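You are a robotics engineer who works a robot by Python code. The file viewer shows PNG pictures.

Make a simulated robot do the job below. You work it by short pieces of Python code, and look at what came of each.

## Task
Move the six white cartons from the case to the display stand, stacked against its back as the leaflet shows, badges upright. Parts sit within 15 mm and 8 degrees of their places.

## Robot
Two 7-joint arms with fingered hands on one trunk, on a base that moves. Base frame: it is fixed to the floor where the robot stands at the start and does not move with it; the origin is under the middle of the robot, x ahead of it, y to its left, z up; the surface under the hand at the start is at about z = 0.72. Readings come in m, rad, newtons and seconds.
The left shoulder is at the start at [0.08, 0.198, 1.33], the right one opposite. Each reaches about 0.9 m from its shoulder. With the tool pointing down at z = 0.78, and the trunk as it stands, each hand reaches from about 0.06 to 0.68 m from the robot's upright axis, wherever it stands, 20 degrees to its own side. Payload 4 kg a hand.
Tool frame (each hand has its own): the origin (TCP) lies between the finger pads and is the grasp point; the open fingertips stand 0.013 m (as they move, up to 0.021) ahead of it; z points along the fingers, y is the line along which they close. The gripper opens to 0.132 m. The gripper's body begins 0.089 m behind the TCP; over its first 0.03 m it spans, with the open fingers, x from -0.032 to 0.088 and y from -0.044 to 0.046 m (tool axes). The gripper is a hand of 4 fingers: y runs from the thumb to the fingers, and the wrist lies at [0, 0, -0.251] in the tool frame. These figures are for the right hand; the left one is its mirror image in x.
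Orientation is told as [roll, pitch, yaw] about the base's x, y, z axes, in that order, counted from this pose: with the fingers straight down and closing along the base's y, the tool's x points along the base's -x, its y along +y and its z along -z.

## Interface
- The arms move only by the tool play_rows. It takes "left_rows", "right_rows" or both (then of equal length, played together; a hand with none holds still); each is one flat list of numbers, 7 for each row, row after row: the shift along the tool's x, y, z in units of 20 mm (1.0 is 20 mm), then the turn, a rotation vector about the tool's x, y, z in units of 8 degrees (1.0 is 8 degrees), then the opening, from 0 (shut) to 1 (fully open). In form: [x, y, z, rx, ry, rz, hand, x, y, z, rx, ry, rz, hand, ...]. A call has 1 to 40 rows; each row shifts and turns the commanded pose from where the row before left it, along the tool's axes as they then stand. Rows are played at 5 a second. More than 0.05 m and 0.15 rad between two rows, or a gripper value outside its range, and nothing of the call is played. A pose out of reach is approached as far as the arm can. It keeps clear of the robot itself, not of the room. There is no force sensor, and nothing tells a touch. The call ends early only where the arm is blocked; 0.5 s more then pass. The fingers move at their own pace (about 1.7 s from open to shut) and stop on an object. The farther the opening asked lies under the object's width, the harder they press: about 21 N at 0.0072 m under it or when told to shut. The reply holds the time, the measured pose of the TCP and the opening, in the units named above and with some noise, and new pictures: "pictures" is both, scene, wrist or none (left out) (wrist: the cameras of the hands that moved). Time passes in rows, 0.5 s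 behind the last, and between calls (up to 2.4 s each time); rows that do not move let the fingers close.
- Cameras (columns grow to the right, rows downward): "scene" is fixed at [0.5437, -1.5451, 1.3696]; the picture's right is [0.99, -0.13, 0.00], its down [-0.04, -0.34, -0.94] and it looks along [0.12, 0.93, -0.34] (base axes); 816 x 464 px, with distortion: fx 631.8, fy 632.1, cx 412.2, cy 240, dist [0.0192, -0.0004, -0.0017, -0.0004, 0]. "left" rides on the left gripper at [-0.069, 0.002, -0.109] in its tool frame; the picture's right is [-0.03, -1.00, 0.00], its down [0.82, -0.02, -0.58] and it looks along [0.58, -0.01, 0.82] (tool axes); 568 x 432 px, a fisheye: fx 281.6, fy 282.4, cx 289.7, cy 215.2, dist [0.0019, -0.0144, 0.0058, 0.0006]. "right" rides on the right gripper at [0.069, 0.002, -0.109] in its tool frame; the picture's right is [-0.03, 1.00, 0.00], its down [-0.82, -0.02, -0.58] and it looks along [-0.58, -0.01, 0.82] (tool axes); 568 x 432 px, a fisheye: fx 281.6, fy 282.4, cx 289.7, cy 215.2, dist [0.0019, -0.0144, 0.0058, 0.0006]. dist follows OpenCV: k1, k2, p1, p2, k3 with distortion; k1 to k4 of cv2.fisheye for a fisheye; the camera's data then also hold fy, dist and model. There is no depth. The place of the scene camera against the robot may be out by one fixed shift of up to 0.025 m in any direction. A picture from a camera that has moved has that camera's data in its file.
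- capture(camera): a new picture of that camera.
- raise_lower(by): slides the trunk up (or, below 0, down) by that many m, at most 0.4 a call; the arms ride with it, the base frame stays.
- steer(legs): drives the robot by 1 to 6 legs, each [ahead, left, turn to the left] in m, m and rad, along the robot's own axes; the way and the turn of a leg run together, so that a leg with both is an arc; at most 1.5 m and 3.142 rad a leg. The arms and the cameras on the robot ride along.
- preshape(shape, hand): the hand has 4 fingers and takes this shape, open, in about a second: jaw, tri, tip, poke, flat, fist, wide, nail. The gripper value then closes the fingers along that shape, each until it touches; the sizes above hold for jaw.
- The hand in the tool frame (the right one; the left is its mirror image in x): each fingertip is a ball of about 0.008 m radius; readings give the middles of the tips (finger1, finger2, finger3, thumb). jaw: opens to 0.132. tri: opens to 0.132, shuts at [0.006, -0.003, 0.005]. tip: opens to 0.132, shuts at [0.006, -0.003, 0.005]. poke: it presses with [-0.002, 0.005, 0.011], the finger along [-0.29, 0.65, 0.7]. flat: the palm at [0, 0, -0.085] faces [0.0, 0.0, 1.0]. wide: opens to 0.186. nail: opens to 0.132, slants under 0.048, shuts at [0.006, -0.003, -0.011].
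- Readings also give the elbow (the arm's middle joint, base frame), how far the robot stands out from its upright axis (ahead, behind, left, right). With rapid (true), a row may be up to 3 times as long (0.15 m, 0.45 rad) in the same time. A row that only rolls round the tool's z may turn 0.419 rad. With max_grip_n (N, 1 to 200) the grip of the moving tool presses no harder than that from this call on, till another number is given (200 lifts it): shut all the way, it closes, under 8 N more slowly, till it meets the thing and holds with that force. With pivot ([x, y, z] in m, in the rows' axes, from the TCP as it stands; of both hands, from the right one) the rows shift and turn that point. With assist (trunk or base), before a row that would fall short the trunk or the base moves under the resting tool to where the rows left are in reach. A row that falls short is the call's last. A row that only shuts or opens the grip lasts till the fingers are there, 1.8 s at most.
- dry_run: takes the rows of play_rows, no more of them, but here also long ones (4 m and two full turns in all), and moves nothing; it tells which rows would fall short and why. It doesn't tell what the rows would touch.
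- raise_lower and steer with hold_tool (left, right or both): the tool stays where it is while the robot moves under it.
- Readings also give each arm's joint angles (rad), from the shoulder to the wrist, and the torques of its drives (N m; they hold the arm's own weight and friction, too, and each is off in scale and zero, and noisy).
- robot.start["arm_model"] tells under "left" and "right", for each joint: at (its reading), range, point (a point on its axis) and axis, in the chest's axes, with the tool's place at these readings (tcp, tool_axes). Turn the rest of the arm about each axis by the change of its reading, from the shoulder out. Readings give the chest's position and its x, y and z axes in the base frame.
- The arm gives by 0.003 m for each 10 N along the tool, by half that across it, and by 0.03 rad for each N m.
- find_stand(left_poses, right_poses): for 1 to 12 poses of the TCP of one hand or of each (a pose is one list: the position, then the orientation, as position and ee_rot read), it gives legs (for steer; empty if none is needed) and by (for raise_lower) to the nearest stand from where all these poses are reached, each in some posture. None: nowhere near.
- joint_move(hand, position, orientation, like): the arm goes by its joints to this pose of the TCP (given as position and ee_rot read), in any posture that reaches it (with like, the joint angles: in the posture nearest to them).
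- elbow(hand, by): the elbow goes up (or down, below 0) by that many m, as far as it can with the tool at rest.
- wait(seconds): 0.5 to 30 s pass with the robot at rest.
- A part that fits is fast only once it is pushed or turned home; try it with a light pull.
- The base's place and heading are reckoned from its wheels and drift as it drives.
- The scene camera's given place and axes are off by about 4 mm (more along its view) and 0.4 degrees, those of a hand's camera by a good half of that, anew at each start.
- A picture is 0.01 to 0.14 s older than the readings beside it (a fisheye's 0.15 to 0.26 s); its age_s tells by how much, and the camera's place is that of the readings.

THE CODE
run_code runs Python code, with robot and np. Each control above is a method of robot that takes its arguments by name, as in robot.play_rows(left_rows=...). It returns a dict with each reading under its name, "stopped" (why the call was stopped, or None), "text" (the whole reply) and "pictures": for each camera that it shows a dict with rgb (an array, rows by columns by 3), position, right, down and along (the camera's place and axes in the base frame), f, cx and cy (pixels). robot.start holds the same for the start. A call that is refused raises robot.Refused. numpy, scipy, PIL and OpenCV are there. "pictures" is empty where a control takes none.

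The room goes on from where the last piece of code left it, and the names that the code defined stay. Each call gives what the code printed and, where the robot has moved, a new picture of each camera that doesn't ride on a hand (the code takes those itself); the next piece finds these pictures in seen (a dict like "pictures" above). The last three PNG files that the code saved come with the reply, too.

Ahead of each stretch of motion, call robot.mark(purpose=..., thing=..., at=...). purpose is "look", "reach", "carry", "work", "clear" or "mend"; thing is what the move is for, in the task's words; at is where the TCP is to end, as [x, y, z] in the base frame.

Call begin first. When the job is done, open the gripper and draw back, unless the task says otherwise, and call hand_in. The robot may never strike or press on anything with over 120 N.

Request:
begin()

```text
The code runs in /workdir/runs/start0.
time: 0.0
left_position: [0.3473, 0.1747, 0.9876]
left_ee_rot: [-0.001, 0.001, -0.001]
left_gripper_width: 0.1318
left_shape: jaw
left_fingertips: [[-0.0176, 0.0739, 0.0042], [0.0181, 0.0742, 0.0049], [0.0174, -0.074, 0.0049], [-0.0179, -0.0739, 0.005]]
left_joint angles: [-0.084, -1.056, 1.66, 1.445, 1.888, 2.817, -2.742]
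left_joint torques: [0.18, 3.09, 9.35, 4.59, -0.08, -0.06, -0.02]
left_elbow: [0.0553, 0.1975, 1.1291]
right_position: [0.4479, -0.0996, 0.9866]
right_ee_rot: [-0.001, 0.001, 0.0]
right_gripper_width: 0.1319
right_shape: jaw
right_fingertips: [[0.0177, 0.0741, 0.005], [-0.0178, 0.0742, 0.0054], [-0.018, -0.0732, 0.0042], [0.0181, -0.0739, 0.0053]]
right_joint angles: [-0.257, -0.438, 1.494, 1.004, 1.847, 2.861, 0.532]
right_joint torques: [-0.44, 8.54, 12.34, 6.51, 0.13, 0.09, 0.01]
right_elbow: [0.1686, -0.1769, 1.1266]
trunk travel left (down, up): [-0.74, 0.1]
robot x, y, heading: [0.0015, 0.0004, -0.005]
stands out: [0.508, 0.275, 0.275, 0.281]
chest position: [0.0015, 0.0001, 1.3296]
chest axes: [[1.0, 0.0, -0.0011], [0.0, 1.0, -0.0002], [0.0011, 0.0002, 1.0]]
at 0 s; pictures: scene
```

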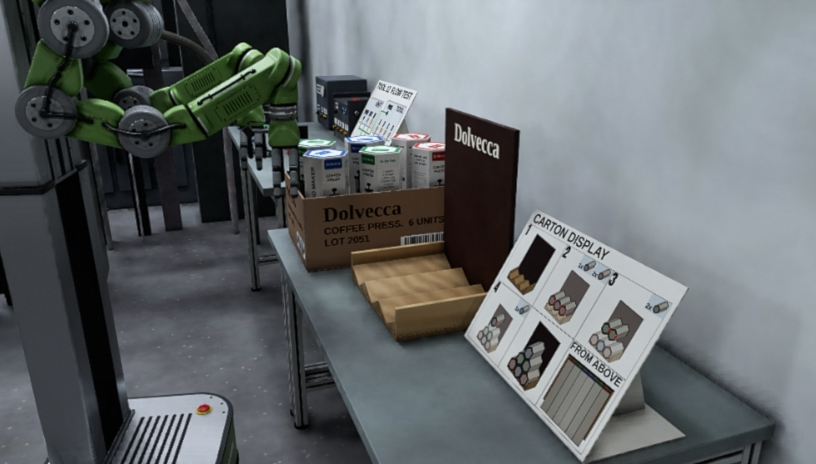

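```python
from PIL import Image
import cv2, json
print(robot.start.keys())
print(json.dumps(robot.start['arm_model']))
P={}
for c in ['scene','left','right']:
    r=robot.capture(camera=c)
    p=r['pictures'][c]; P[c]=p
    print(c,{k:v for k,v in p.items() if k!='rgb'})
    im=Image.fromarray(p['rgb']); im=im.resize((im.width*2,im.height*2),Image.LANCZOS); im.save(f'{c}0.png')
```

```text
dict_keys(['stopped', 'text', 'time', 'left_position', 'left_ee_rot', 'left_gripper_width', 'left_shape', 'left_fingertips', 'left_joint angles', 'left_joint torques', 'left_elbow', 'right_position', 'right_ee_rot', 'right_gripper_width', 'right_shape', 'right_fingertips', 'right_joint angles', 'right_joint torques', 'right_elbow', 'trunk travel left (down, up)', 'robot x, y, heading', 'stands out', 'chest position', 'chest axes', 'pictures', 'arm_model'])
{"left": {"at": [-0.08395, -1.05523, 1.65998, 1.44566, 1.88757, 2.81749, -2.74156], "range": [[-1.8675, 1.8675], [-1.15192, 2.16421], [-0.45379, 1.65806], [0.03491, 2.56563], [-2.86234, 2.86234], [-2.86234, 2.86234], [-3.00197, 3.00197]], "point": [[0.0784, 0.1973, 0.1003], [0.0785, 0.1973, 0.0003], [-0.067, 0.2096, -0.0827], [0.0578, 0.1991, -0.2002], [0.1607, 0.1904, -0.187], [0.344, 0.175, -0.0911], [0.3441, 0.1749, -0.1611]], "axis": [[-0.0011, -0.0002, 1.0], [-0.0838, -0.9965, -0.0003], [-0.0838, -0.9965, -0.0003], [-0.0838, -0.9965, -0.0003], [-0.8835, 0.0745, -0.4624], [-0.7985, 0.3378, 0.4984], [-0.002, 0.0006, 1.0]], "slides": [false, false, false, false, false, false, false], "tcp": [0.3445, 0.1748, -0.3424], "tool_axes": [[-1.0, 0.0002, -0.002], [0.0002, 1.0, -0.0006], [0.002, -0.0006, -1.0]]}, "right": {"at": [-0.25639, -0.43773, 1.49435, 1.00391, 1.84691, 2.86007, 0.53233], "range": [[-1.8675, 1.8675], [-1.15192, 2.16421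], [-0.45379, 1.65806], [0.03491, 2.56563], [-2.86234, 2.86234], [-2.86234, 2.86234], [-3.00197, 3.00197]], "point": [[0.0784, -0.1978, 0.1002], [0.0785, -0.1978, 0.0002], [0.0098, -0.2158, -0.152], [0.1685, -0.1742, -0.203], [0.2682, -0.1481, -0.1888], [0.4452, -0.1017, -0.091], [0.4453, -0.1017, -0.161]], "axis": [[0.0011, 0.0002, -1.0], [0.2535, -0.9673, 0.0001], [0.2535, -0.9673, 0.0001], [0.2535, -0.9673, 0.0001], [0.8531, 0.2236, 0.4714], [0.7468, 0.4397, -0.499], [0.0014, 0.0003, -1.0]], "slides": [false, false, false, false, false, false, false], "tcp": [0.4455, -0.1016, -0.3423], "tool_axes": [[-1.0, 0.0, -0.0014], [0.0, 1.0, 0.0003], [0.0014, 0.0003, -1.0]]}}
scene {'position': array([ 0.5437, -1.5451,  1.3696]), 'right': array([ 0.9917, -0.1289,  0.    ]), 'down': array([-0.0438, -0.3368, -0.9406]), 'along': array([ 0.1213,  0.9327, -0.3396]), 'f': 631.8, 'cx': 412.2, 'cy': 240.0, 'fy': 632.1, 'dist': array([ 0.0192, -0.0004, -0.0017, -0.0004,  0.    ]), 'model': 'radial', 'age_s': 0.056}
left {'position': array([0.4163, 0.1766, 1.0955]), 'right': array([ 0.0245, -0.9997,  0.0018]), 'down': array([-0.8155, -0.0189,  0.5783]), 'along': array([-0.5781, -0.0157, -0.8157]), 'f': 281.6, 'cx': 289.7, 'cy': 215.2, 'fy': 282.4, 'dist': array([ 0.0019, -0.0144,  0.0058,  0.0006]), 'model': 'fisheye', 'age_s': 0.234}
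right {'position': array([ 0.3782, -0.0998,  1.0971]), 'right': array([0.0254, 0.9997, 0.0012]), 'down': array([ 0.8165, -0.0214,  0.577 ]), 'along': array([ 0.5768, -0.0138, -0.8167]), 'f': 281.6, 'cx': 289.7, 'cy': 215.2, 'fy': 282.4, 'dist': array([ 0.0019, -0.0144,  0.0058,  0.0006]), 'model': 'fisheye', 'age_s': 0.183}
at 0 s; pictures: scene0.png, left0.png, right0.png
```

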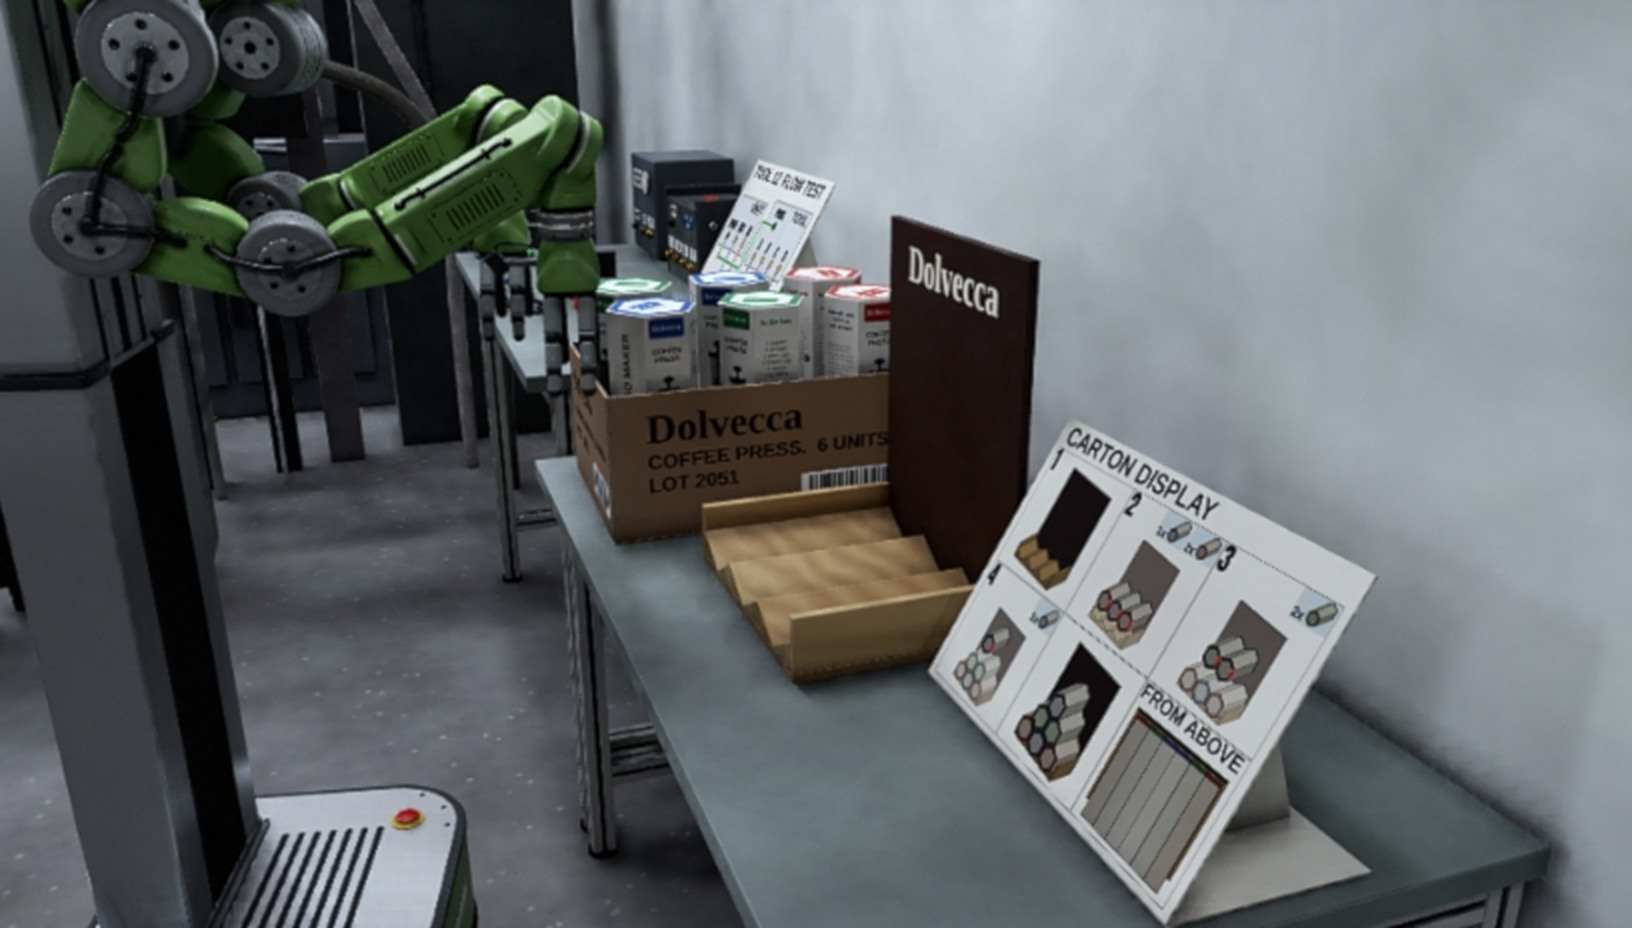

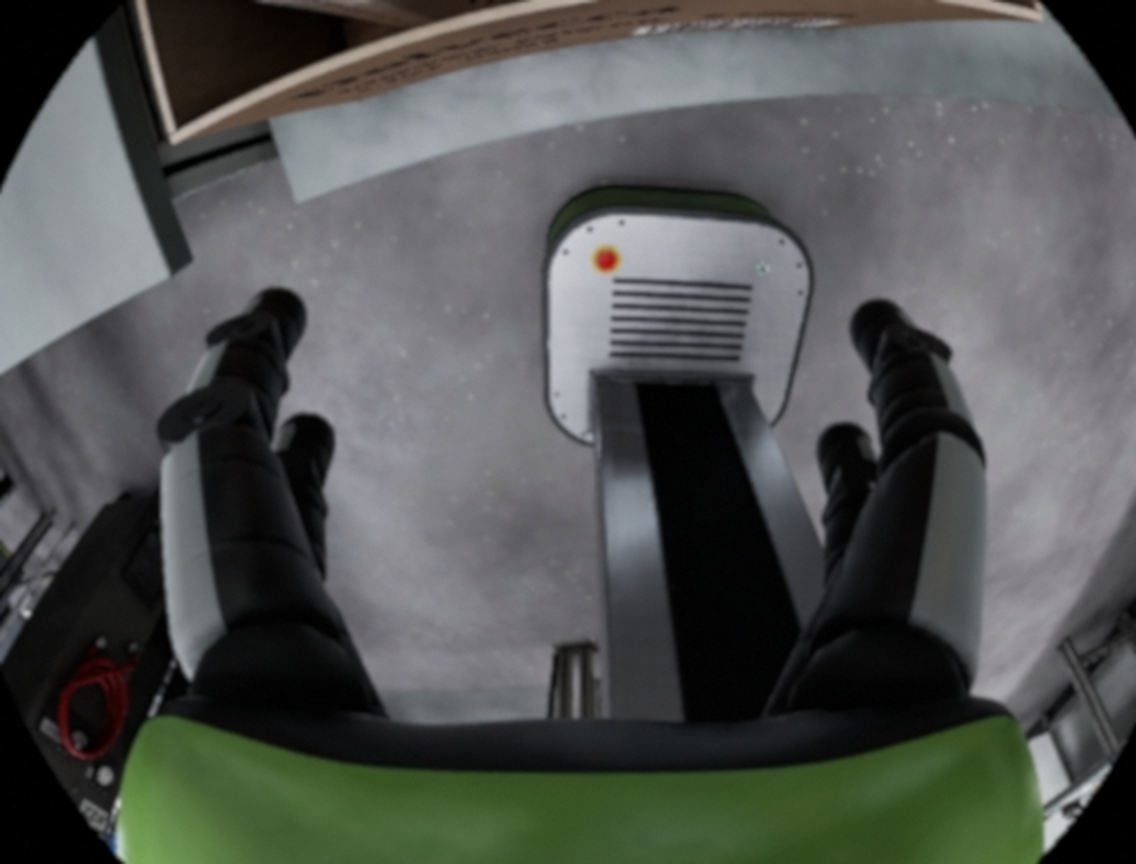

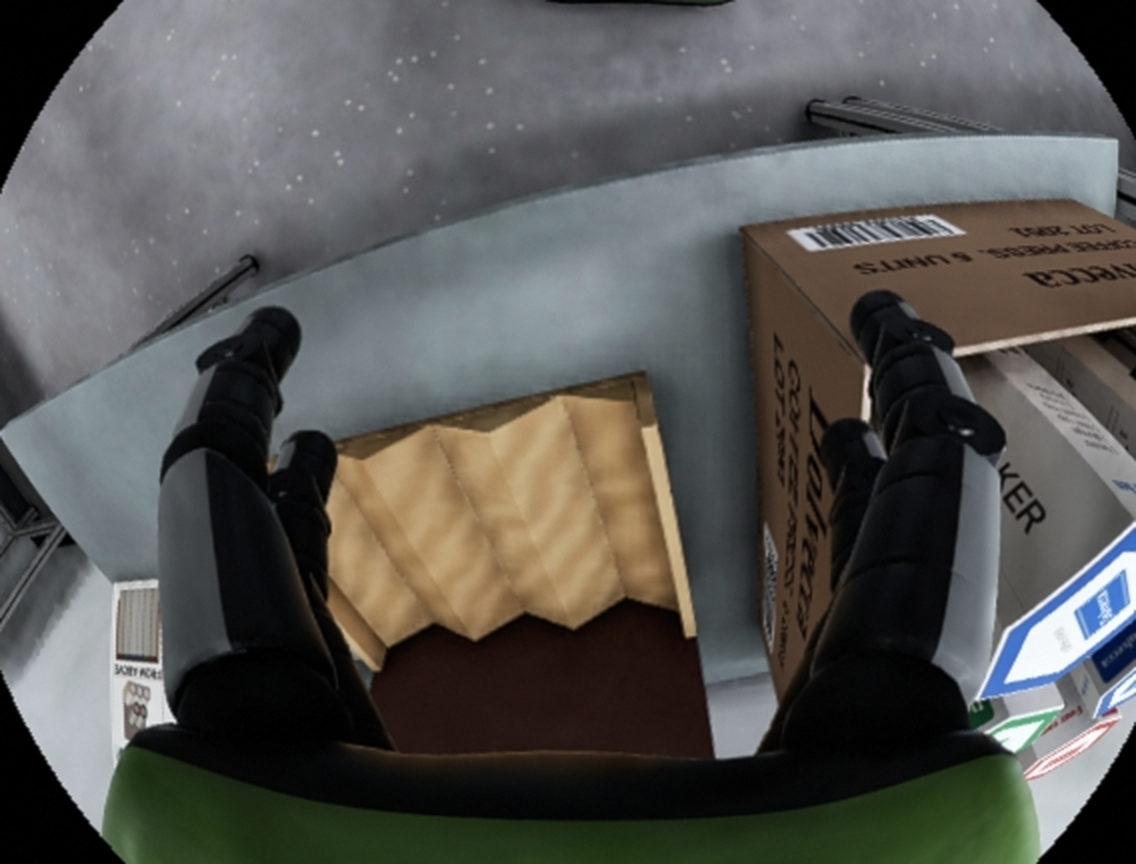

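```python
def avg(c,n=8):
    ps=[robot.capture(camera=c)['pictures'][c] for i in range(n)]
    p=dict(ps[0]); p['rgb']=np.mean([q['rgb'].astype(float) for q in ps],0).round().astype(np.uint8)
    for k in ['position','right','down','along']: p[k]=np.mean([q[k] for q in ps],0)
    return p
S0=avg('scene',16); R0=avg('right',8); L0=avg('left',8)
src=np.float32([[1072,420],[1377,575],[1168,922],[930,672]])/2
W,H=1400,1000
M=cv2.getPerspectiveTransform(src,np.float32([[0,0],[W,0],[W,H],[0,H]]))
Image.fromarray(cv2.warpPerspective(S0['rgb'],M,(W,H),flags=cv2.INTER_CUBIC)).save('leaf.png')
def crop(p,x0,y0,x1,y1,s,name):
    im=Image.fromarray(p['rgb'][y0:y1,x0:x1]); im=im.resize((im.width*s,im.height*s),Image.BICUBIC); im.save(name)
crop(S0,280,110,480,280,7,'case.png')
crop(S0,460,200,700,464,5,'leaf2.png')
```

```text
at 0 s; pictures: leaf.png, case.png, leaf2.png
```

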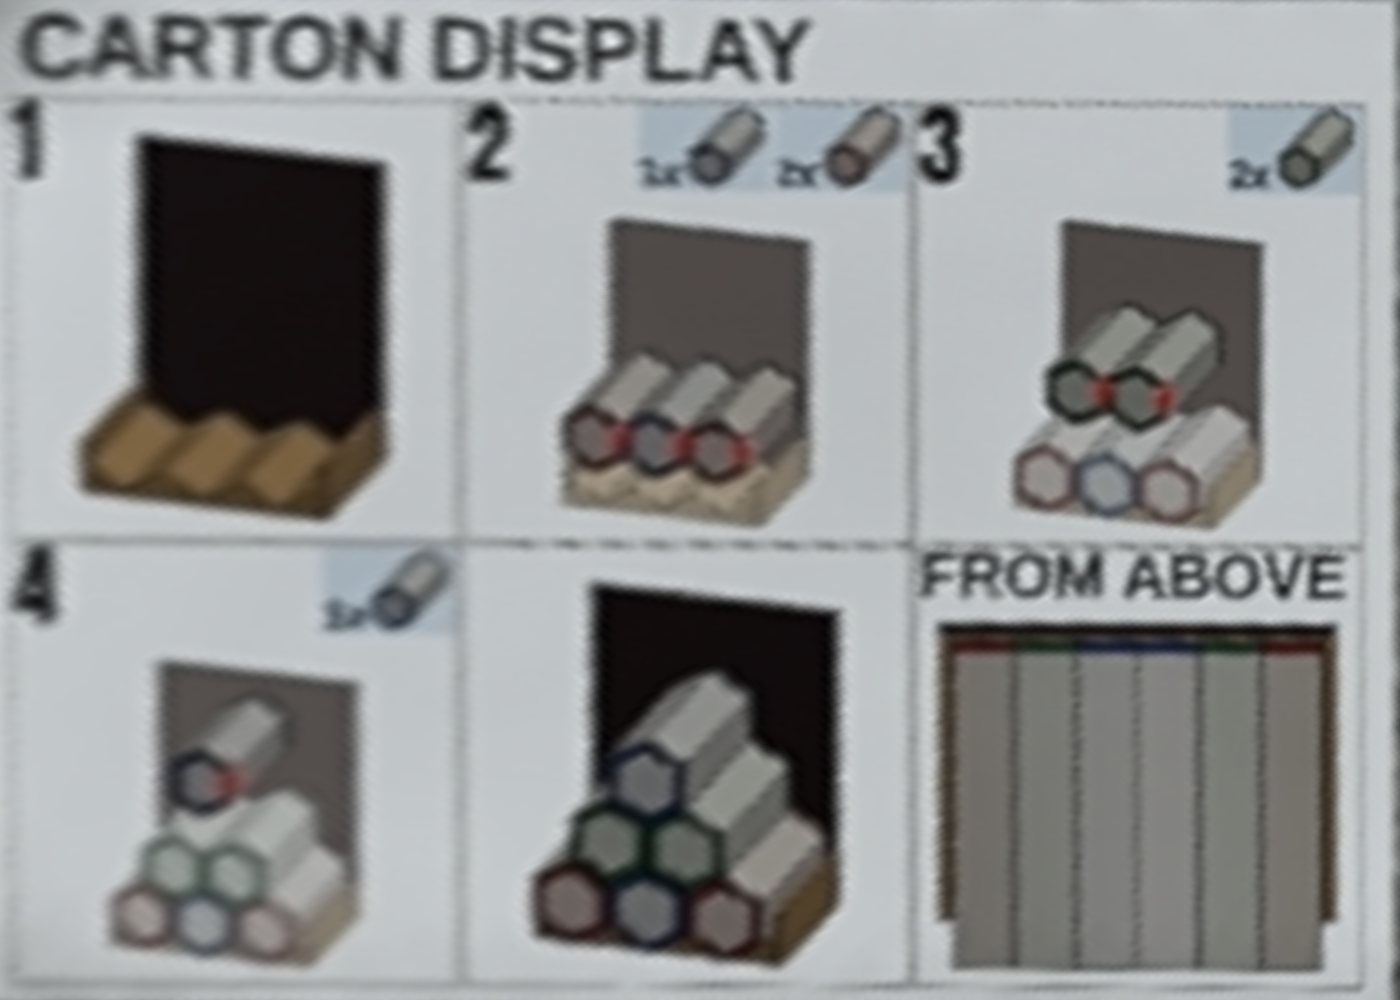

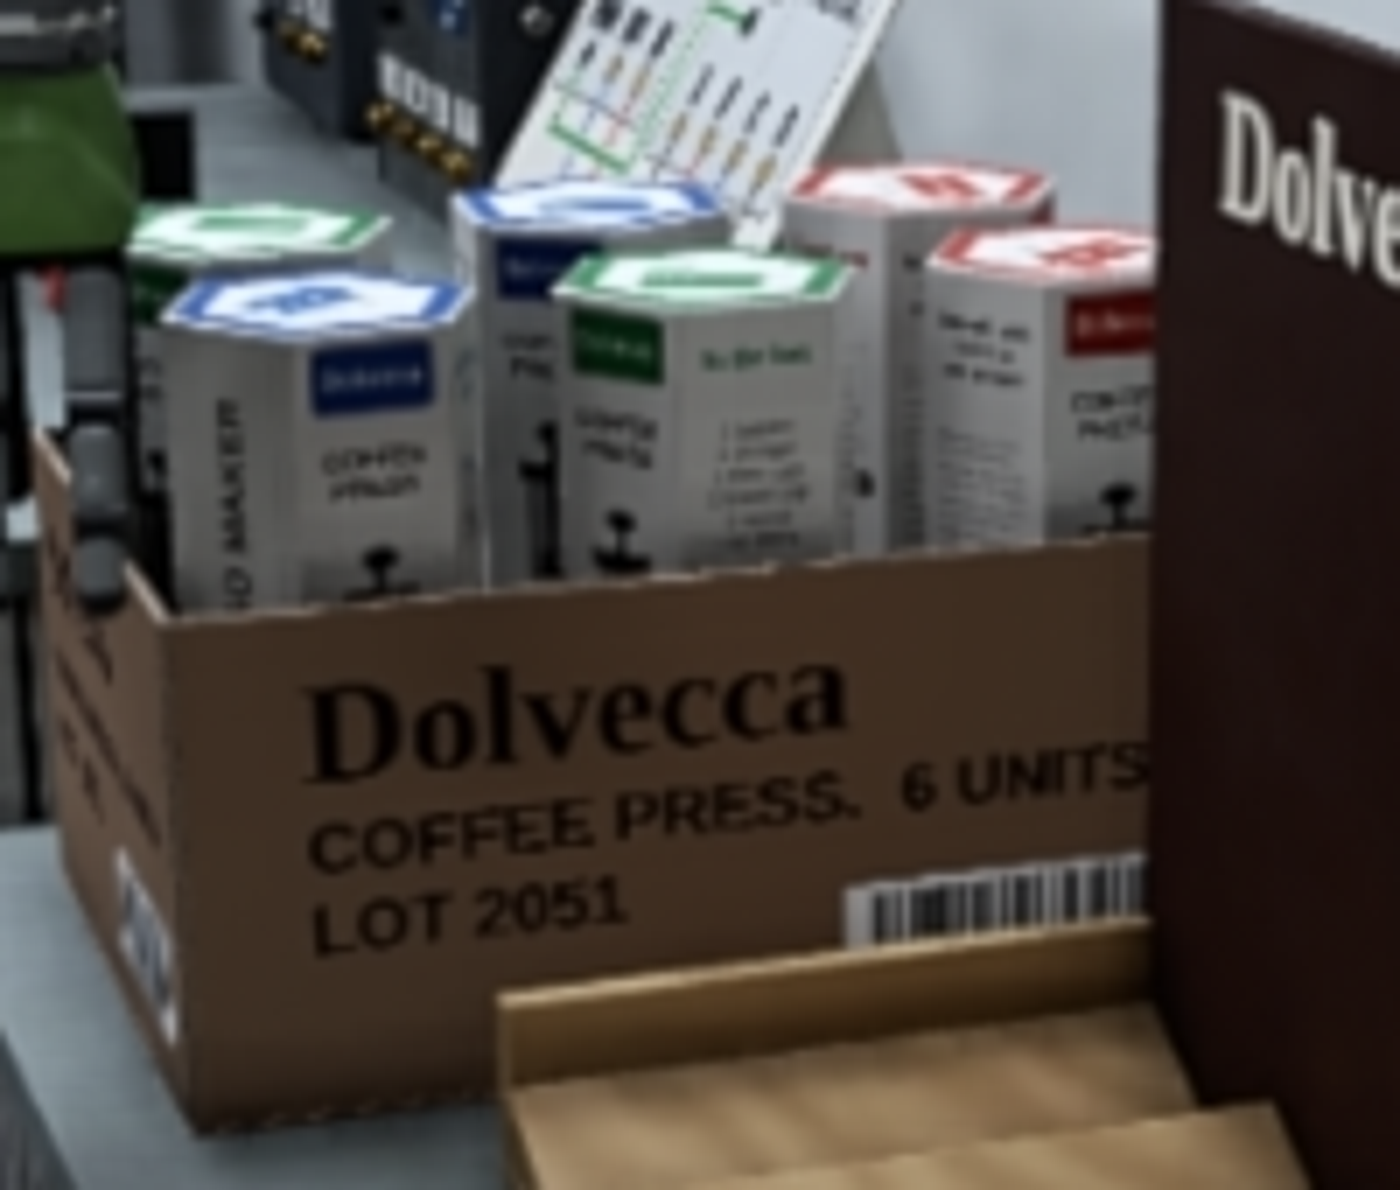

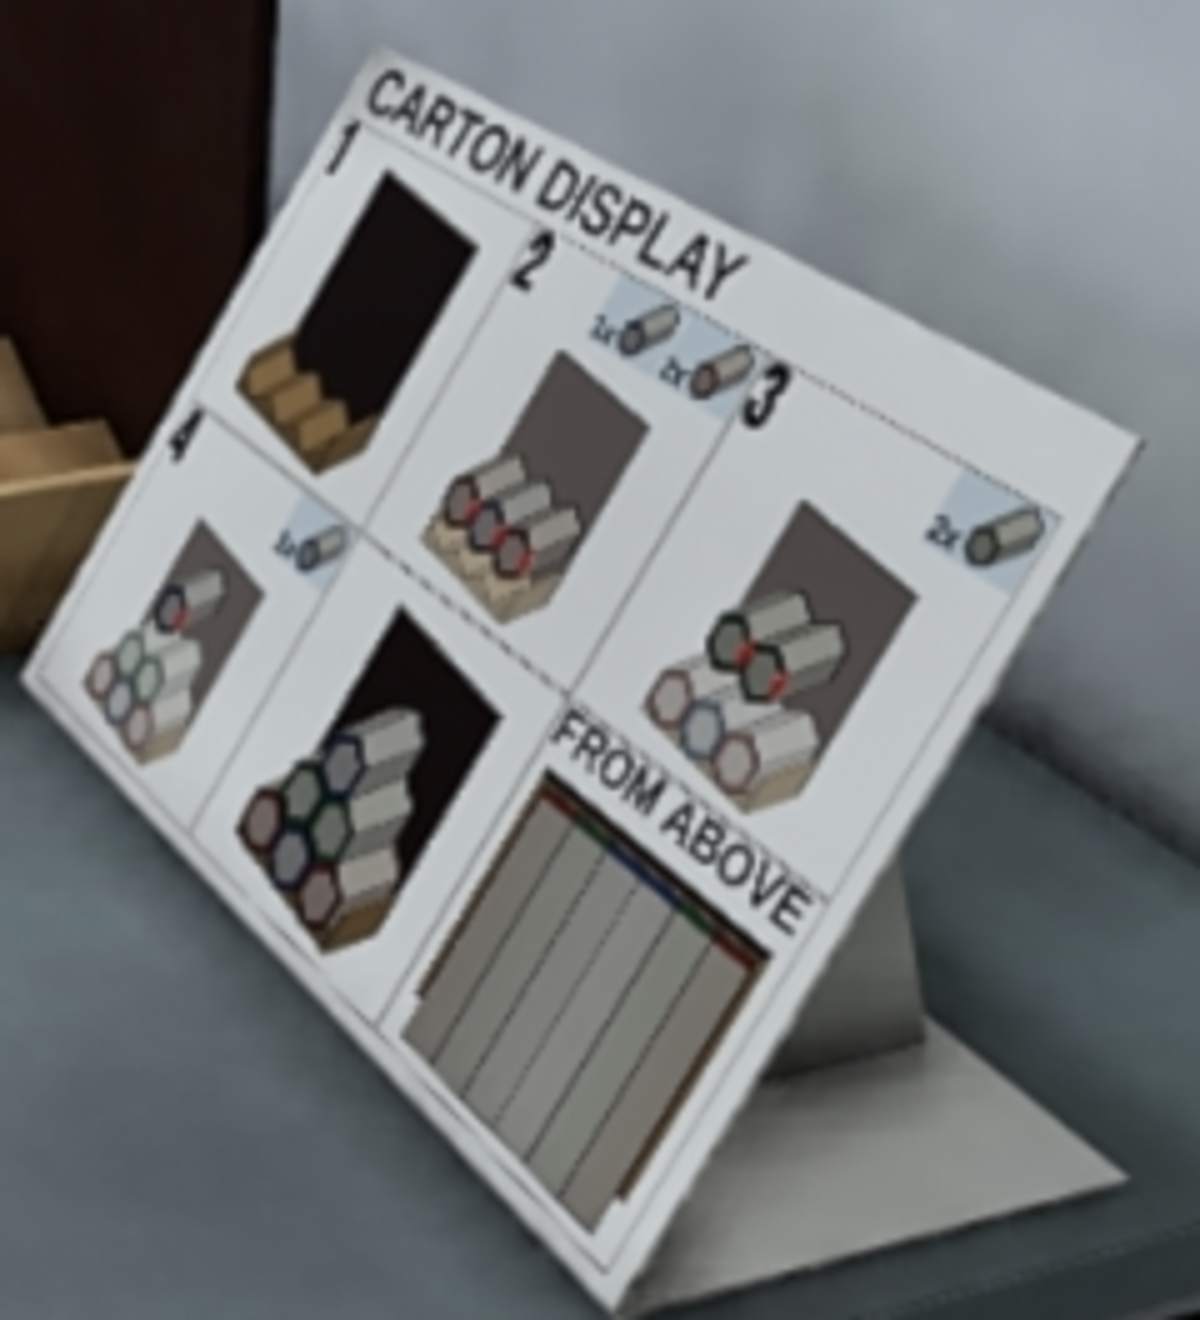

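```python
from scipy.spatial.transform import Rotation as Rot
from scipy.optimize import least_squares
def KD(p):
    return np.array([[p['f'],0,p['cx']],[0,p['fy'],p['cy']],[0,0,1.]]),np.array(p['dist'],float)
def CR(p): return np.array([p['right'],p['down'],p['along']])
def proj(p,X):
    X=np.atleast_2d(np.array(X,float)); c=(X-p['position'])@CR(p).T
    K,D=KD(p)
    if p['model']=='fisheye':
        r=np.hypot(c[:,0],c[:,1]); th=np.arctan2(r,c[:,2])
        td=th*(1+D[0]*th**2+D[1]*th**4+D[2]*th**6+D[3]*th**8)
        s=td/np.maximum(r,1e-9)
        return np.stack([K[0,0]*c[:,0]*s+K[0,2],K[1,1]*c[:,1]*s+K[1,2]],1)
    return cv2.projectPoints(c.reshape(-1,1,3),np.zeros(3),np.zeros(3),K,D)[0].reshape(-1,2)
def ray(p,u,v):
    K,D=KD(p)
    if p['model']=='fisheye':
        x=(u-K[0,2])/K[0,0]; y=(v-K[1,2])/K[1,1]; td=np.hypot(x,y); th=td
        for i in range(30): th=td/(1+D[0]*th**2+D[1]*th**4+D[2]*th**6+D[3]*th**8)
        d=np.array([x/td*np.sin(th),y/td*np.sin(th),np.cos(th)])
    else:
        q=cv2.undistortPoints(np.array([[[u,v]]],float),K,D)[0,0]; d=np.array([q[0],q[1],1.]); d/=np.linalg.norm(d)
    return CR(p).T@d
def onz(p,u,v,z):
    d=ray(p,u,v); return p['position']+d*(z-p['position'][2])/d[2]
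def tri(obs):
    A=np.zeros((3,3)); b=np.zeros(3)
    for p,u,v in obs:
        d=ray(p,u,v); M=np.eye(3)-np.outer(d,d); A+=M; b+=M@p['position']
    X=np.linalg.solve(A,b)
    return X,[np.round(proj(p,X)[0]-[u,v],1) for p,u,v in obs]
def gcrop(p,x0,y0,x1,y1,s,name,pts=None,lines=None,gamma=1.0,step=10):
    a=p['rgb'][y0:y1,x0:x1]
    a=(255*(a/255.)**gamma).astype(np.uint8)
    im=cv2.resize(a,None,fx=s,fy=s,interpolation=cv2.INTER_CUBIC)
    f=lambda u,v:(int(round((u-x0+.5)*s)),int(round((v-y0+.5)*s)))
    for x in range((x0//step+1)*step,x1,step):
        cv2.line(im,f(x,y0-.5),(f(x,y0)[0],8),(255,255,0),1)
        if x%(2*step)==0: cv2.putText(im,str(x),(f(x,0)[0]-14,22),0,0.45,(255,255,0),1)
    for y in range((y0//step+1)*step,y1,step):
        cv2.line(im,f(x0-.5,y),(8,f(0,y)[1]),(255,255,0),1)
        if y%(2*step)==0: cv2.putText(im,str(y),(10,f(0,y)[1]+4),0,0.45,(255,255,0),1)
    if pts is not None:
        for u,v in proj(p,pts): cv2.circle(im,f(u,v),3,(255,0,255),-1)
    if lines is not None:
        for A,B in lines:
            q=proj(p,np.linspace(A,B,12))
            for i in range(11): cv2.line(im,f(*q[i]),f(*q[i+1]),(0,255,255),1,cv2.LINE_AA)
    Image.fromarray(im).save(name)
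gcrop(S0,330,90,530,350,5,'a.png',gamma=0.7)
gcrop(R0,130,160,380,390,5,'b.png',gamma=0.6)
gcrop(R0,350,60,568,400,4,'c.png',gamma=0.7)
```

```text
at 0 s; pictures: a.png, b.png, c.png
```

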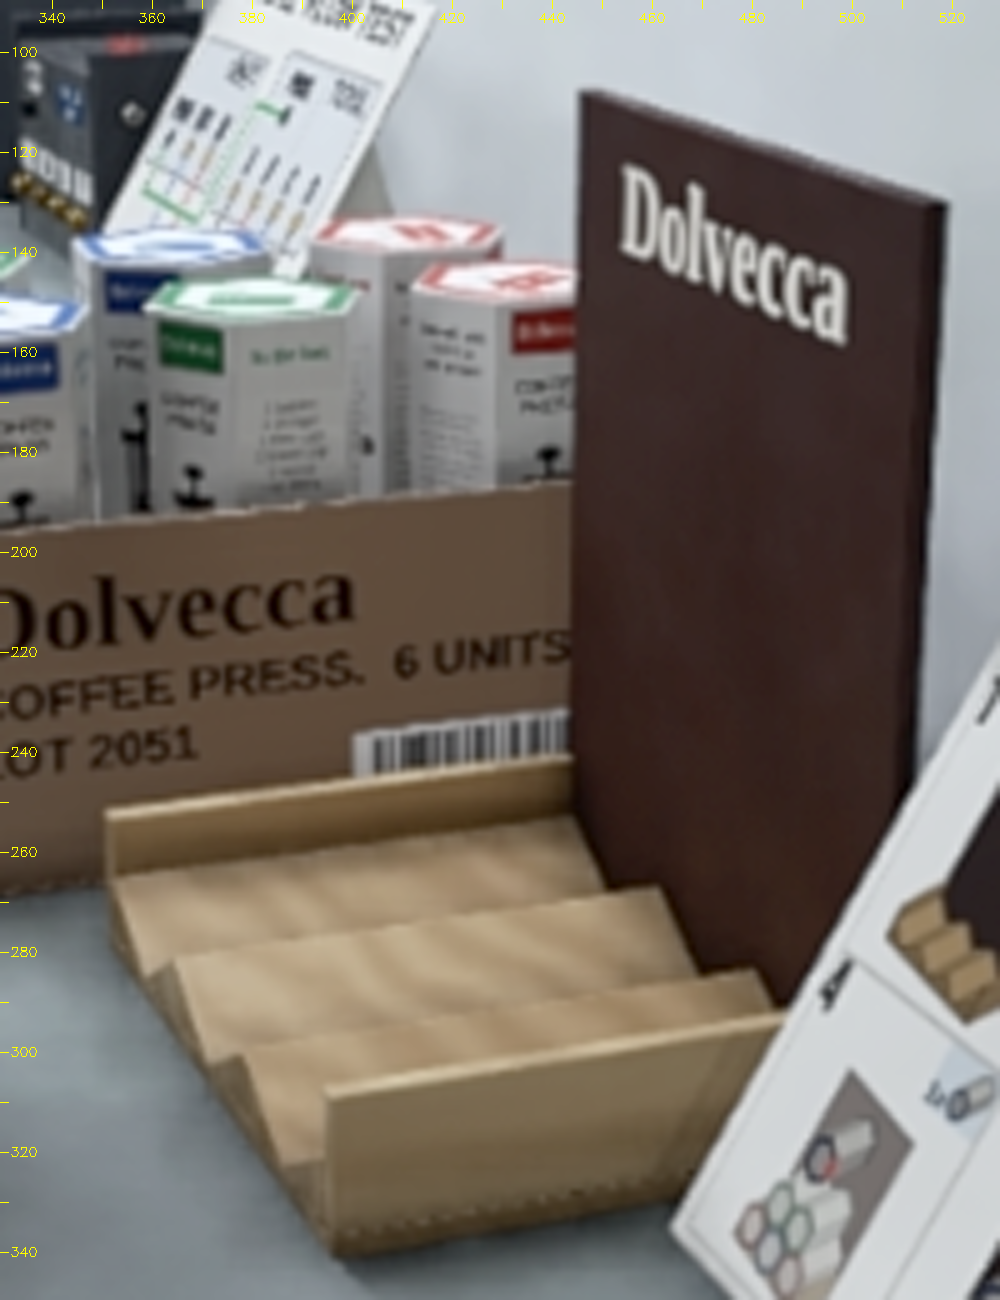

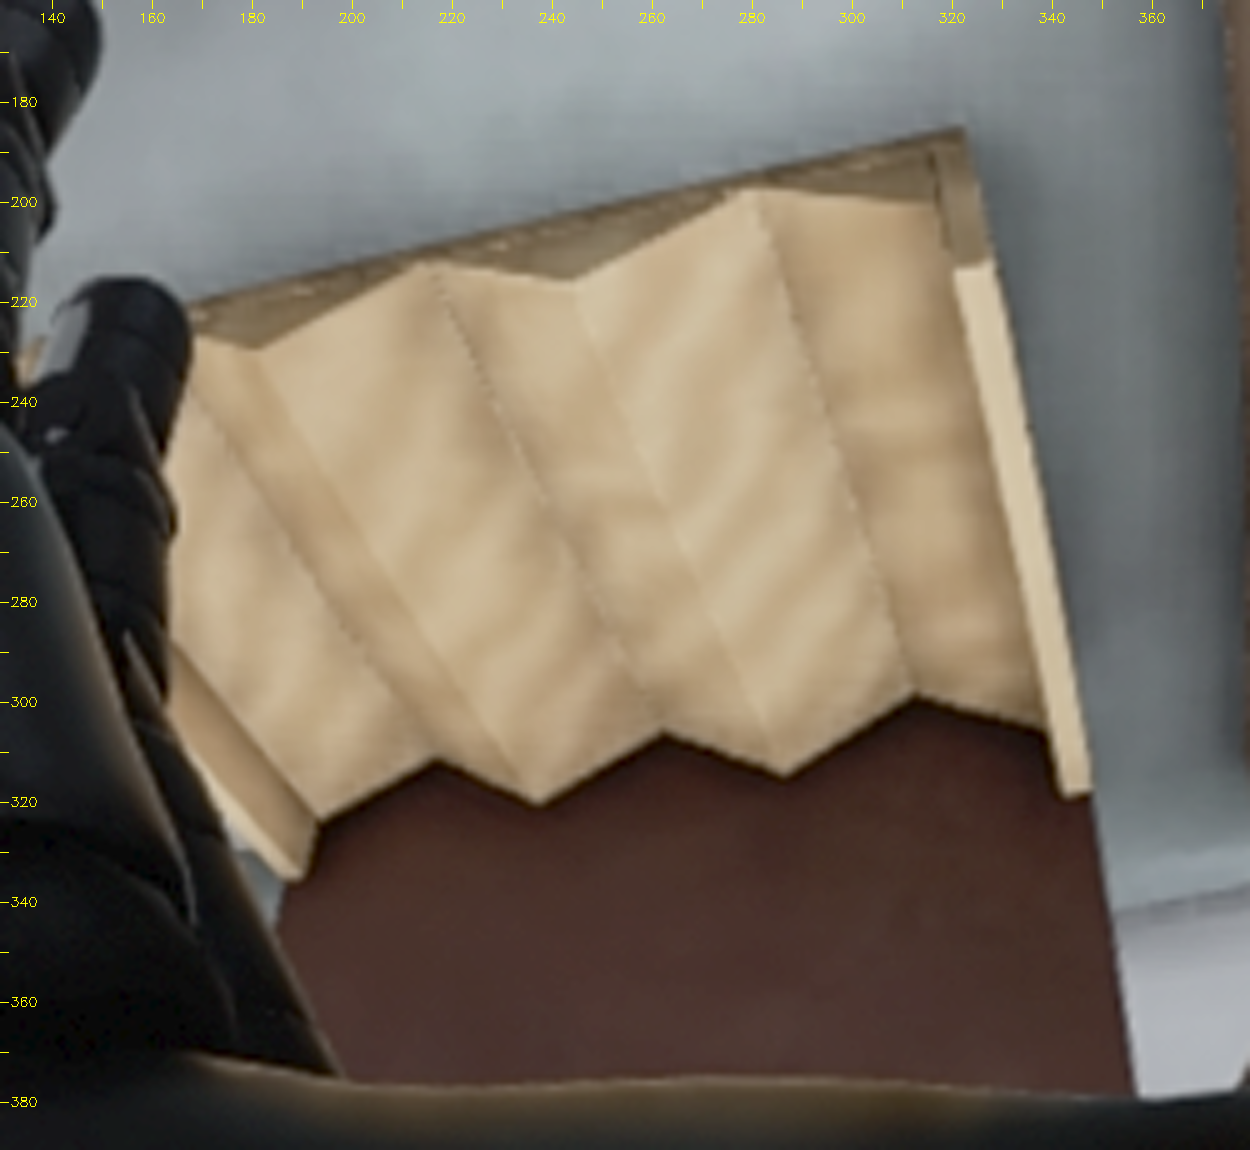

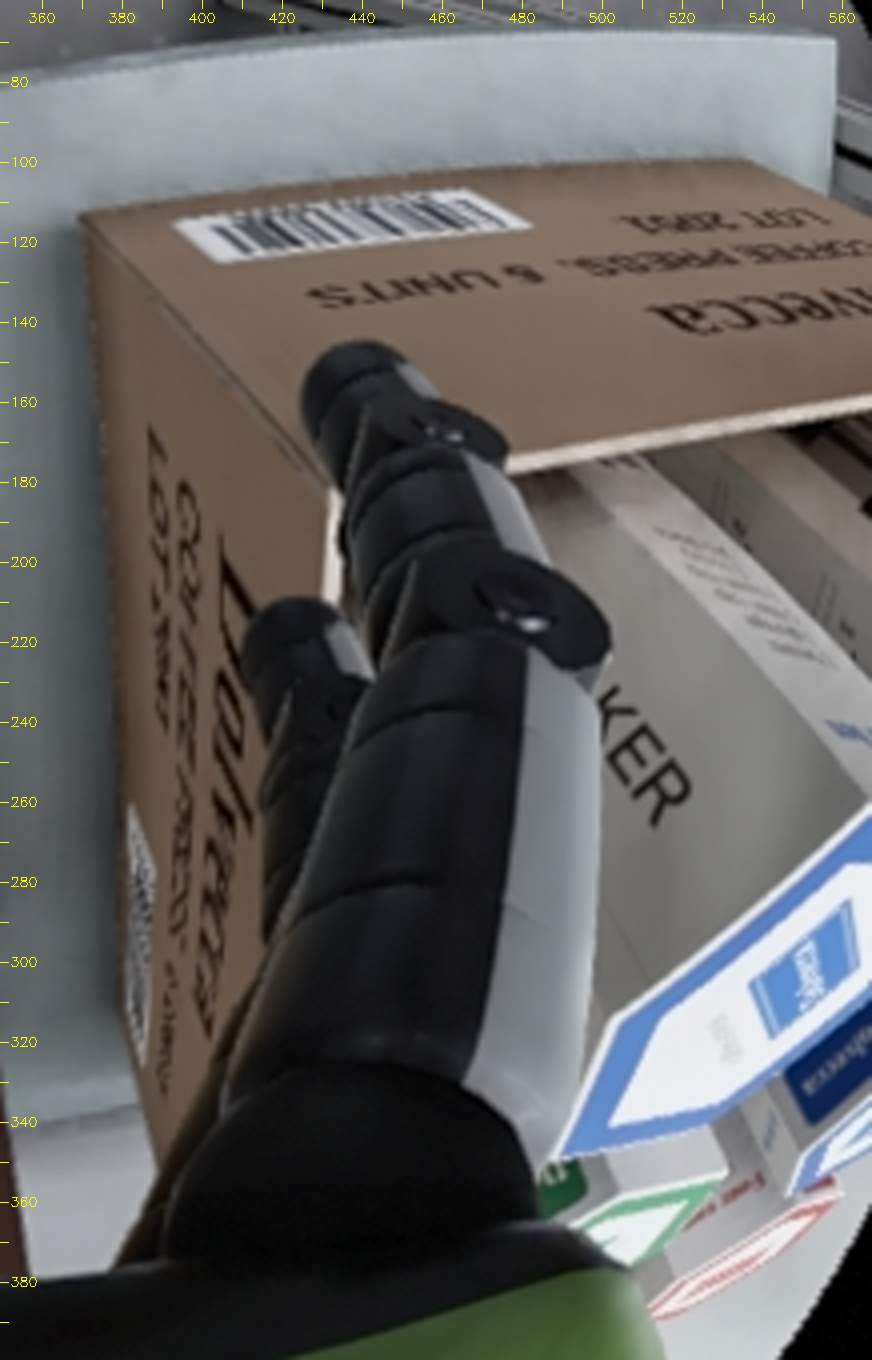

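```python
pairs={'railL_ft':((350.5,251.5),(328.5,211.5)),
'r1f':((364.5,281),(245,216)),'r2f':((378,301),(181,229)),
'r1b':((461,267),(287,315)),'r2b':((480,283.5),(237.5,321)),
'r0f':((352,265),(317,200)),'r0b':((444,253),(338,306)),
'casebot':((308,271.5),(369.5,113)),'casetop':((303.5,198.5),(433,180)),
'tablecorner':((268,230),(558.5,69.5))}
for k,(a,b) in pairs.items():
    X,e=tri([(S0,*a),(R0,*b)]); print(k,X.round(4),e)
for nm,uv in {'standFL':(322,185),'casebot':(369.5,113),'casebotL':(536,99.5),'tabc':(558.5,69.5),'tabc2':(1,216)}.items(): print(nm,onz(R0,*uv,0.72).round(4))
for nm,uv in {'standFR':(397,341),'casebot':(308,271.5),'tabc':(268,230),'leafL':(465,336),'leafR':(584,461)}.items(): print(nm,onz(S0,*uv,0.72).round(4))
gcrop(S0,285,120,455,210,8,'a.png',gamma=1.0,step=5)
```

```text
railL_ft [ 0.5811 -0.0553  0.8037] [array([-0., -0.]), array([-0.1,  0.1])]
r1f [ 0.6086 -0.1694  0.7708] [array([-0.,  0.]), array([-0.1,  0.2])]
r2f [ 0.6325 -0.2762  0.7677] [array([ 0.1, -0.1]), array([-0.1, -0.1])]
r1b [ 0.8516 -0.1168  0.772 ] [array([-0.1,  0.2]), array([0. , 0.3])]
r2b [ 0.8756 -0.2213  0.7717] [array([-0. ,  0.1]), array([-0. ,  0.1])]
r0f [ 0.5834 -0.0674  0.772 ] [array([ 0., -0.]), array([-0.1,  0. ])]
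r0b [ 0.8264 -0.0168  0.7723] [array([-0.1,  0.2]), array([0. , 0.4])]
casebot [0.4711 0.0053 0.7306] [array([ 0.3, -0.2]), array([-0.2, -0.6])]
casetop [0.4695 0.0043 0.9283] [array([-0.3,  0.2]), array([0.1, 1.2])]
tablecorner [0.3405 0.3657 0.7288] [array([ 0.8, -0.3]), array([-0.2, -1.4])]
standFL [ 0.5892 -0.0551  0.72  ]
casebot [0.4746 0.0087 0.72  ]
casebotL [0.4115 0.3259 0.72  ]
tabc [0.3418 0.3781 0.72  ]
tabc2 [ 0.6269 -0.8789  0.72  ]
standFR [ 0.6636 -0.3757  0.72  ]
casebot [0.4692 0.03   0.72  ]
tabc [0.3356 0.3895 0.72  ]
leafL [ 0.8096 -0.3728  0.72  ]
leafR [ 0.9085 -0.7865  0.72  ]
at 0 s; pictures: a.png
```

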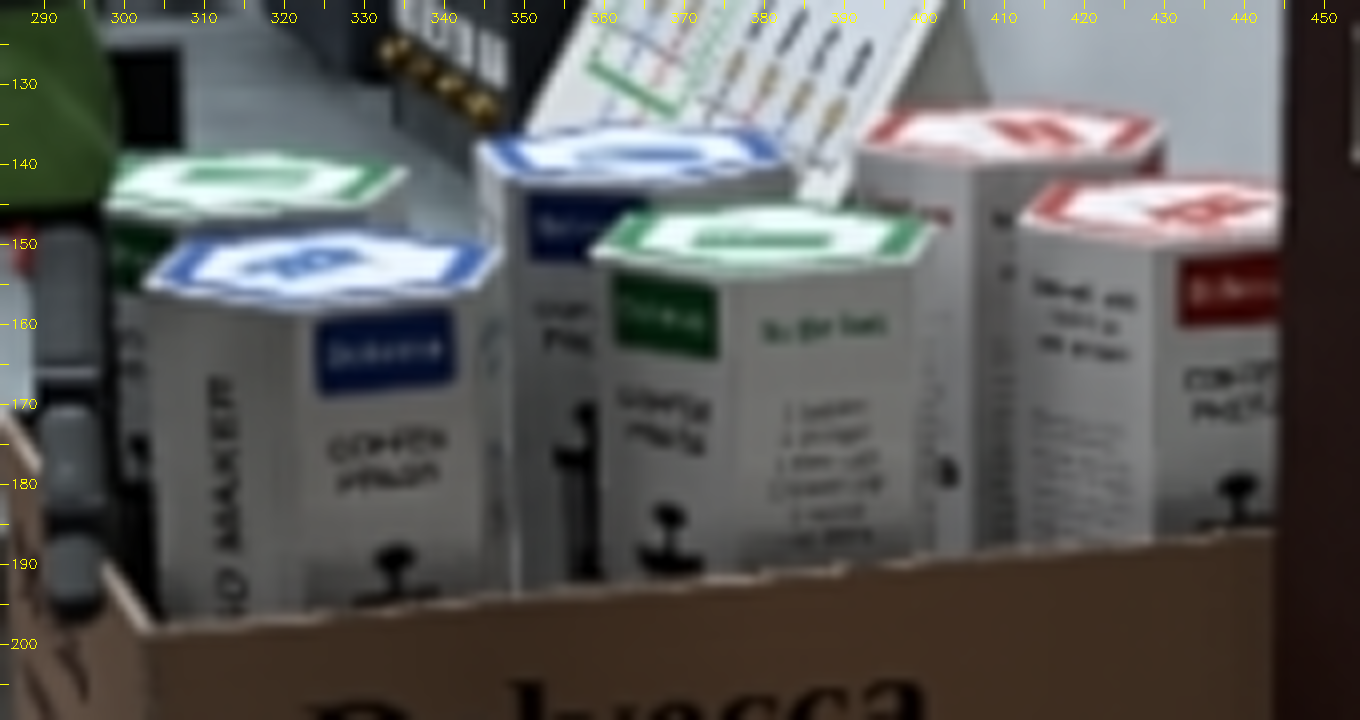

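```python
for a,b in [((343.5,156.5),(488.5,349.5)),((321.5,158.5),(502,313)),((347,151),(527,344)),((302.5,155.5),(570,258))]:
    X,e=tri([(S0,*a),(R0,*b)]); print(X.round(4),e)
tops={'B1':(325,153.3),'G1':(380,149),'R1':(432,146),'G2':(316,142.3),'B2':(364,138.8),'R2':(411,136)}
for k,uv in tops.items(): print(k,onz(S0,*uv,1.02).round(3))
print(onz(S0,446,108,1.15),onz(S0,516,131,1.15))
for z in [1.15,1.17,1.19]: print(z,onz(S0,446,108,z),onz(S0,516,131,z))
gcrop(S0,200,200,400,464,4,'a.png',gamma=0.6)
gcrop(L0,0,0,300,200,4,'b.png',gamma=0.6)
```

```text
[0.5749 0.0618 1.0197] [array([-0. ,  0.1]), array([0.1, 0.5])]
[0.5188 0.0402 1.0197] [array([-0.2,  0.6]), array([0.8, 2.2])]
[0.5859 0.12   1.0222] [array([ 0. , -0.1]), array([-0.2, -0.1])]
[0.4706 0.0772 1.0215] [array([-0.1,  0.3]), array([0.4, 1.2])]
B1 [0.528 0.108 1.02 ]
G1 [0.676 0.145 1.02 ]
R1 [0.822 0.167 1.02 ]
G2 [0.503 0.26  1.02 ]
B2 [0.641 0.296 1.02 ]
R2 [0.783 0.322 1.02 ]
[ 0.82428036 -0.02147967  1.15      ] [ 0.90389659 -0.34726787  1.15      ]
1.15 [ 0.82428036 -0.02147967  1.15      ] [ 0.90389659 -0.34726787  1.15      ]
1.17 [ 0.79872659 -0.1602429   1.17      ] [ 0.8710918  -0.45636005  1.17      ]
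1.19 [ 0.77317282 -0.29900614  1.19      ] [ 0.83828701 -0.56545223  1.19      ]
at 0 s; pictures: a.png, b.png
```

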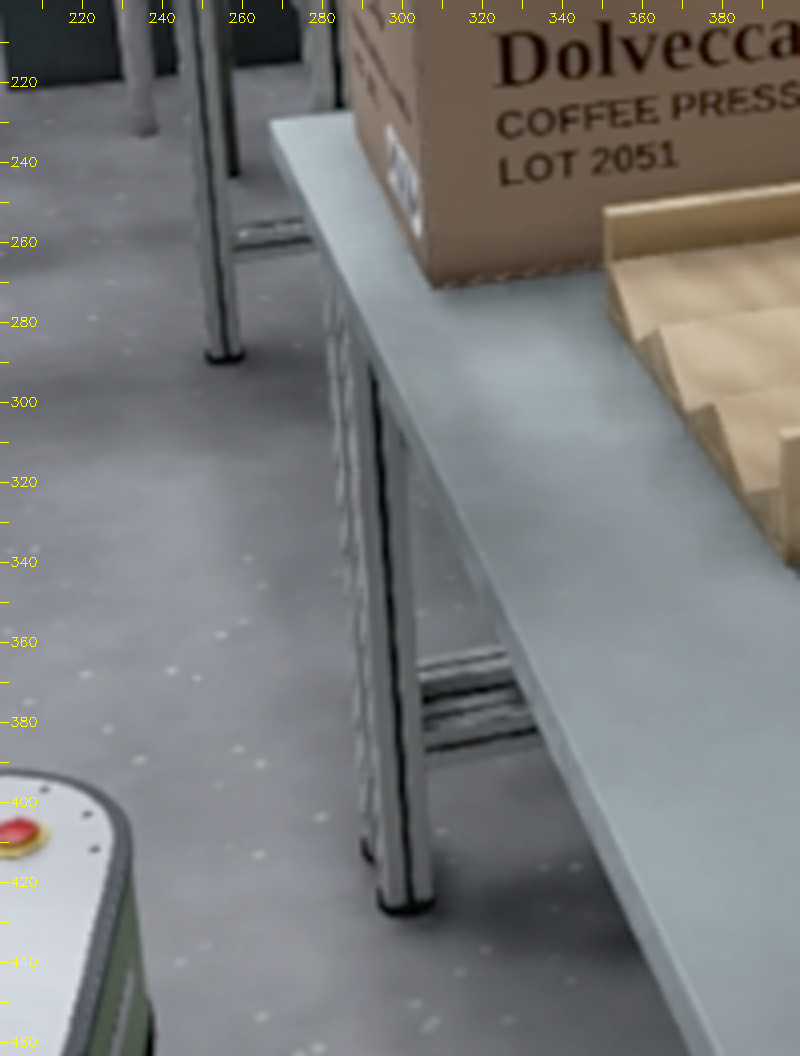

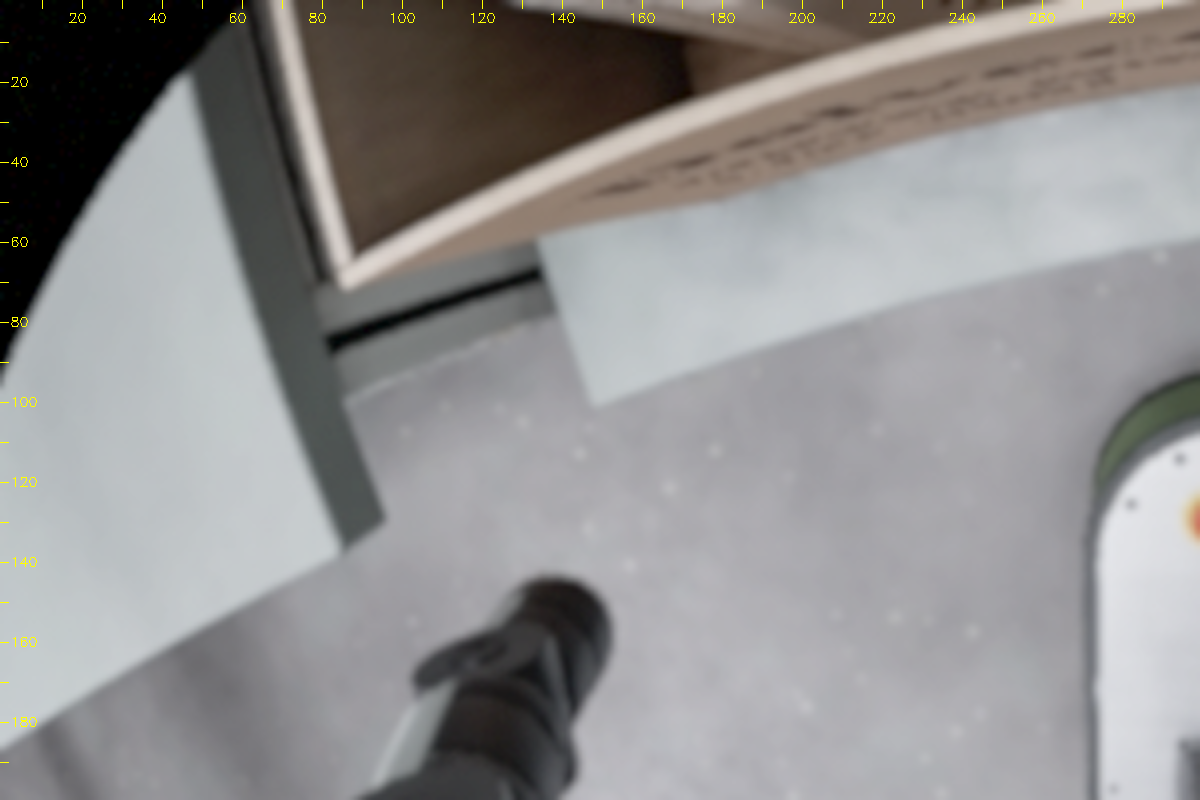

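```python
R_DOWN=np.diag([-1.,1,-1])
def eul2R(e): return Rot.from_euler('xyz',e).as_matrix()@R_DOWN
def R2eul(R): return Rot.from_matrix(R@R_DOWN).as_euler('xyz')
def plane_img(p,O,ex,ey,xr,yr,res,gamma=1.0):
    xs=np.arange(xr[0],xr[1],res); ys=np.arange(yr[0],yr[1],res)
    X=np.array(O)[None,None]+xs[None,:,None]*np.array(ex)+ys[:,None,None]*np.array(ey)
    uv=proj(p,X.reshape(-1,3)).reshape(len(ys),len(xs),2).astype(np.float32)
    im=cv2.remap(p['rgb'],uv[...,0],uv[...,1],cv2.INTER_CUBIC)
    return (255*(im/255.)**gamma).astype(np.uint8)
def grid(im,xr,yr,res,st,lab=1):
    for x in np.arange(np.ceil(xr[0]/st)*st,xr[1],st):
        c=int(round((x-xr[0])/res)); cv2.line(im,(c,0),(c,im.shape[0] if lab==1 else 10),(255,255,0),1); cv2.putText(im,'%.2f'%x,(c+2,22),0,0.4,(255,0,0),1)
    for y in np.arange(np.ceil(yr[0]/st)*st,yr[1],st):
        c=int(round((y-yr[0])/res)); cv2.line(im,(0,c),(im.shape[1] if lab==1 else 10,c),(255,255,0),1); cv2.putText(im,'%.2f'%y,(2,c-2),0,0.4,(255,0,0),1)
    return im
st=robot.start
Rt=eul2R(st['right_ee_rot']); pt=np.array(st['right_position'])
im=plane_img(R0,pt+Rt[:,0]*0.018,Rt[:,1],Rt[:,2],(-0.11,0.11),(-0.11,0.03),0.0002,0.4)
Image.fromarray(grid(im,(-0.11,0.11),(-0.11,0.03),0.0002,0.01)).save('a.png')
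gcrop(S0,220,40,330,220,6,'b.png',gamma=0.6)
print('leg',onz(S0,301,426,0.0),onz(S0,291,413,0.0))
AM=st['arm_model']
def fk(h,q,full=False):
    m=AM[h]; R=np.eye(3); t=np.zeros(3); pts=[]; axs=[]
    for i in range(7):
        a=np.array(m['axis'][i]); a=a/np.linalg.norm(a); p=np.array(m['point'][i])
        pts.append(R@p+t); axs.append(R@a)
        Ri=Rot.from_rotvec(a*(q[i]-m['at'][i])).as_matrix()
        t=R@(p-Ri@p)+t; R=R@Ri
    P=R@np.array(m['tcp'])+t; A=R@np.array(m['tool_axes']).T
    return (P,A,np.array(pts),np.array(axs)) if full else (P,A)
print(fk('right',st['right_joint angles']))
```

```text
leg [0.39736703 0.35824614 0.        ] [0.35870859 0.44040667 0.        ]
(array([ 0.44519163, -0.10122003, -0.34253422]), array([[-1.00000074e+00, -5.17513487e-04,  4.58085303e-04],
       [-5.17505021e-04,  9.99999473e-01,  9.36022498e-04],
       [-4.58569818e-04,  9.35784488e-04, -1.00000048e+00]]))
at 0 s; pictures: a.png, b.png
```

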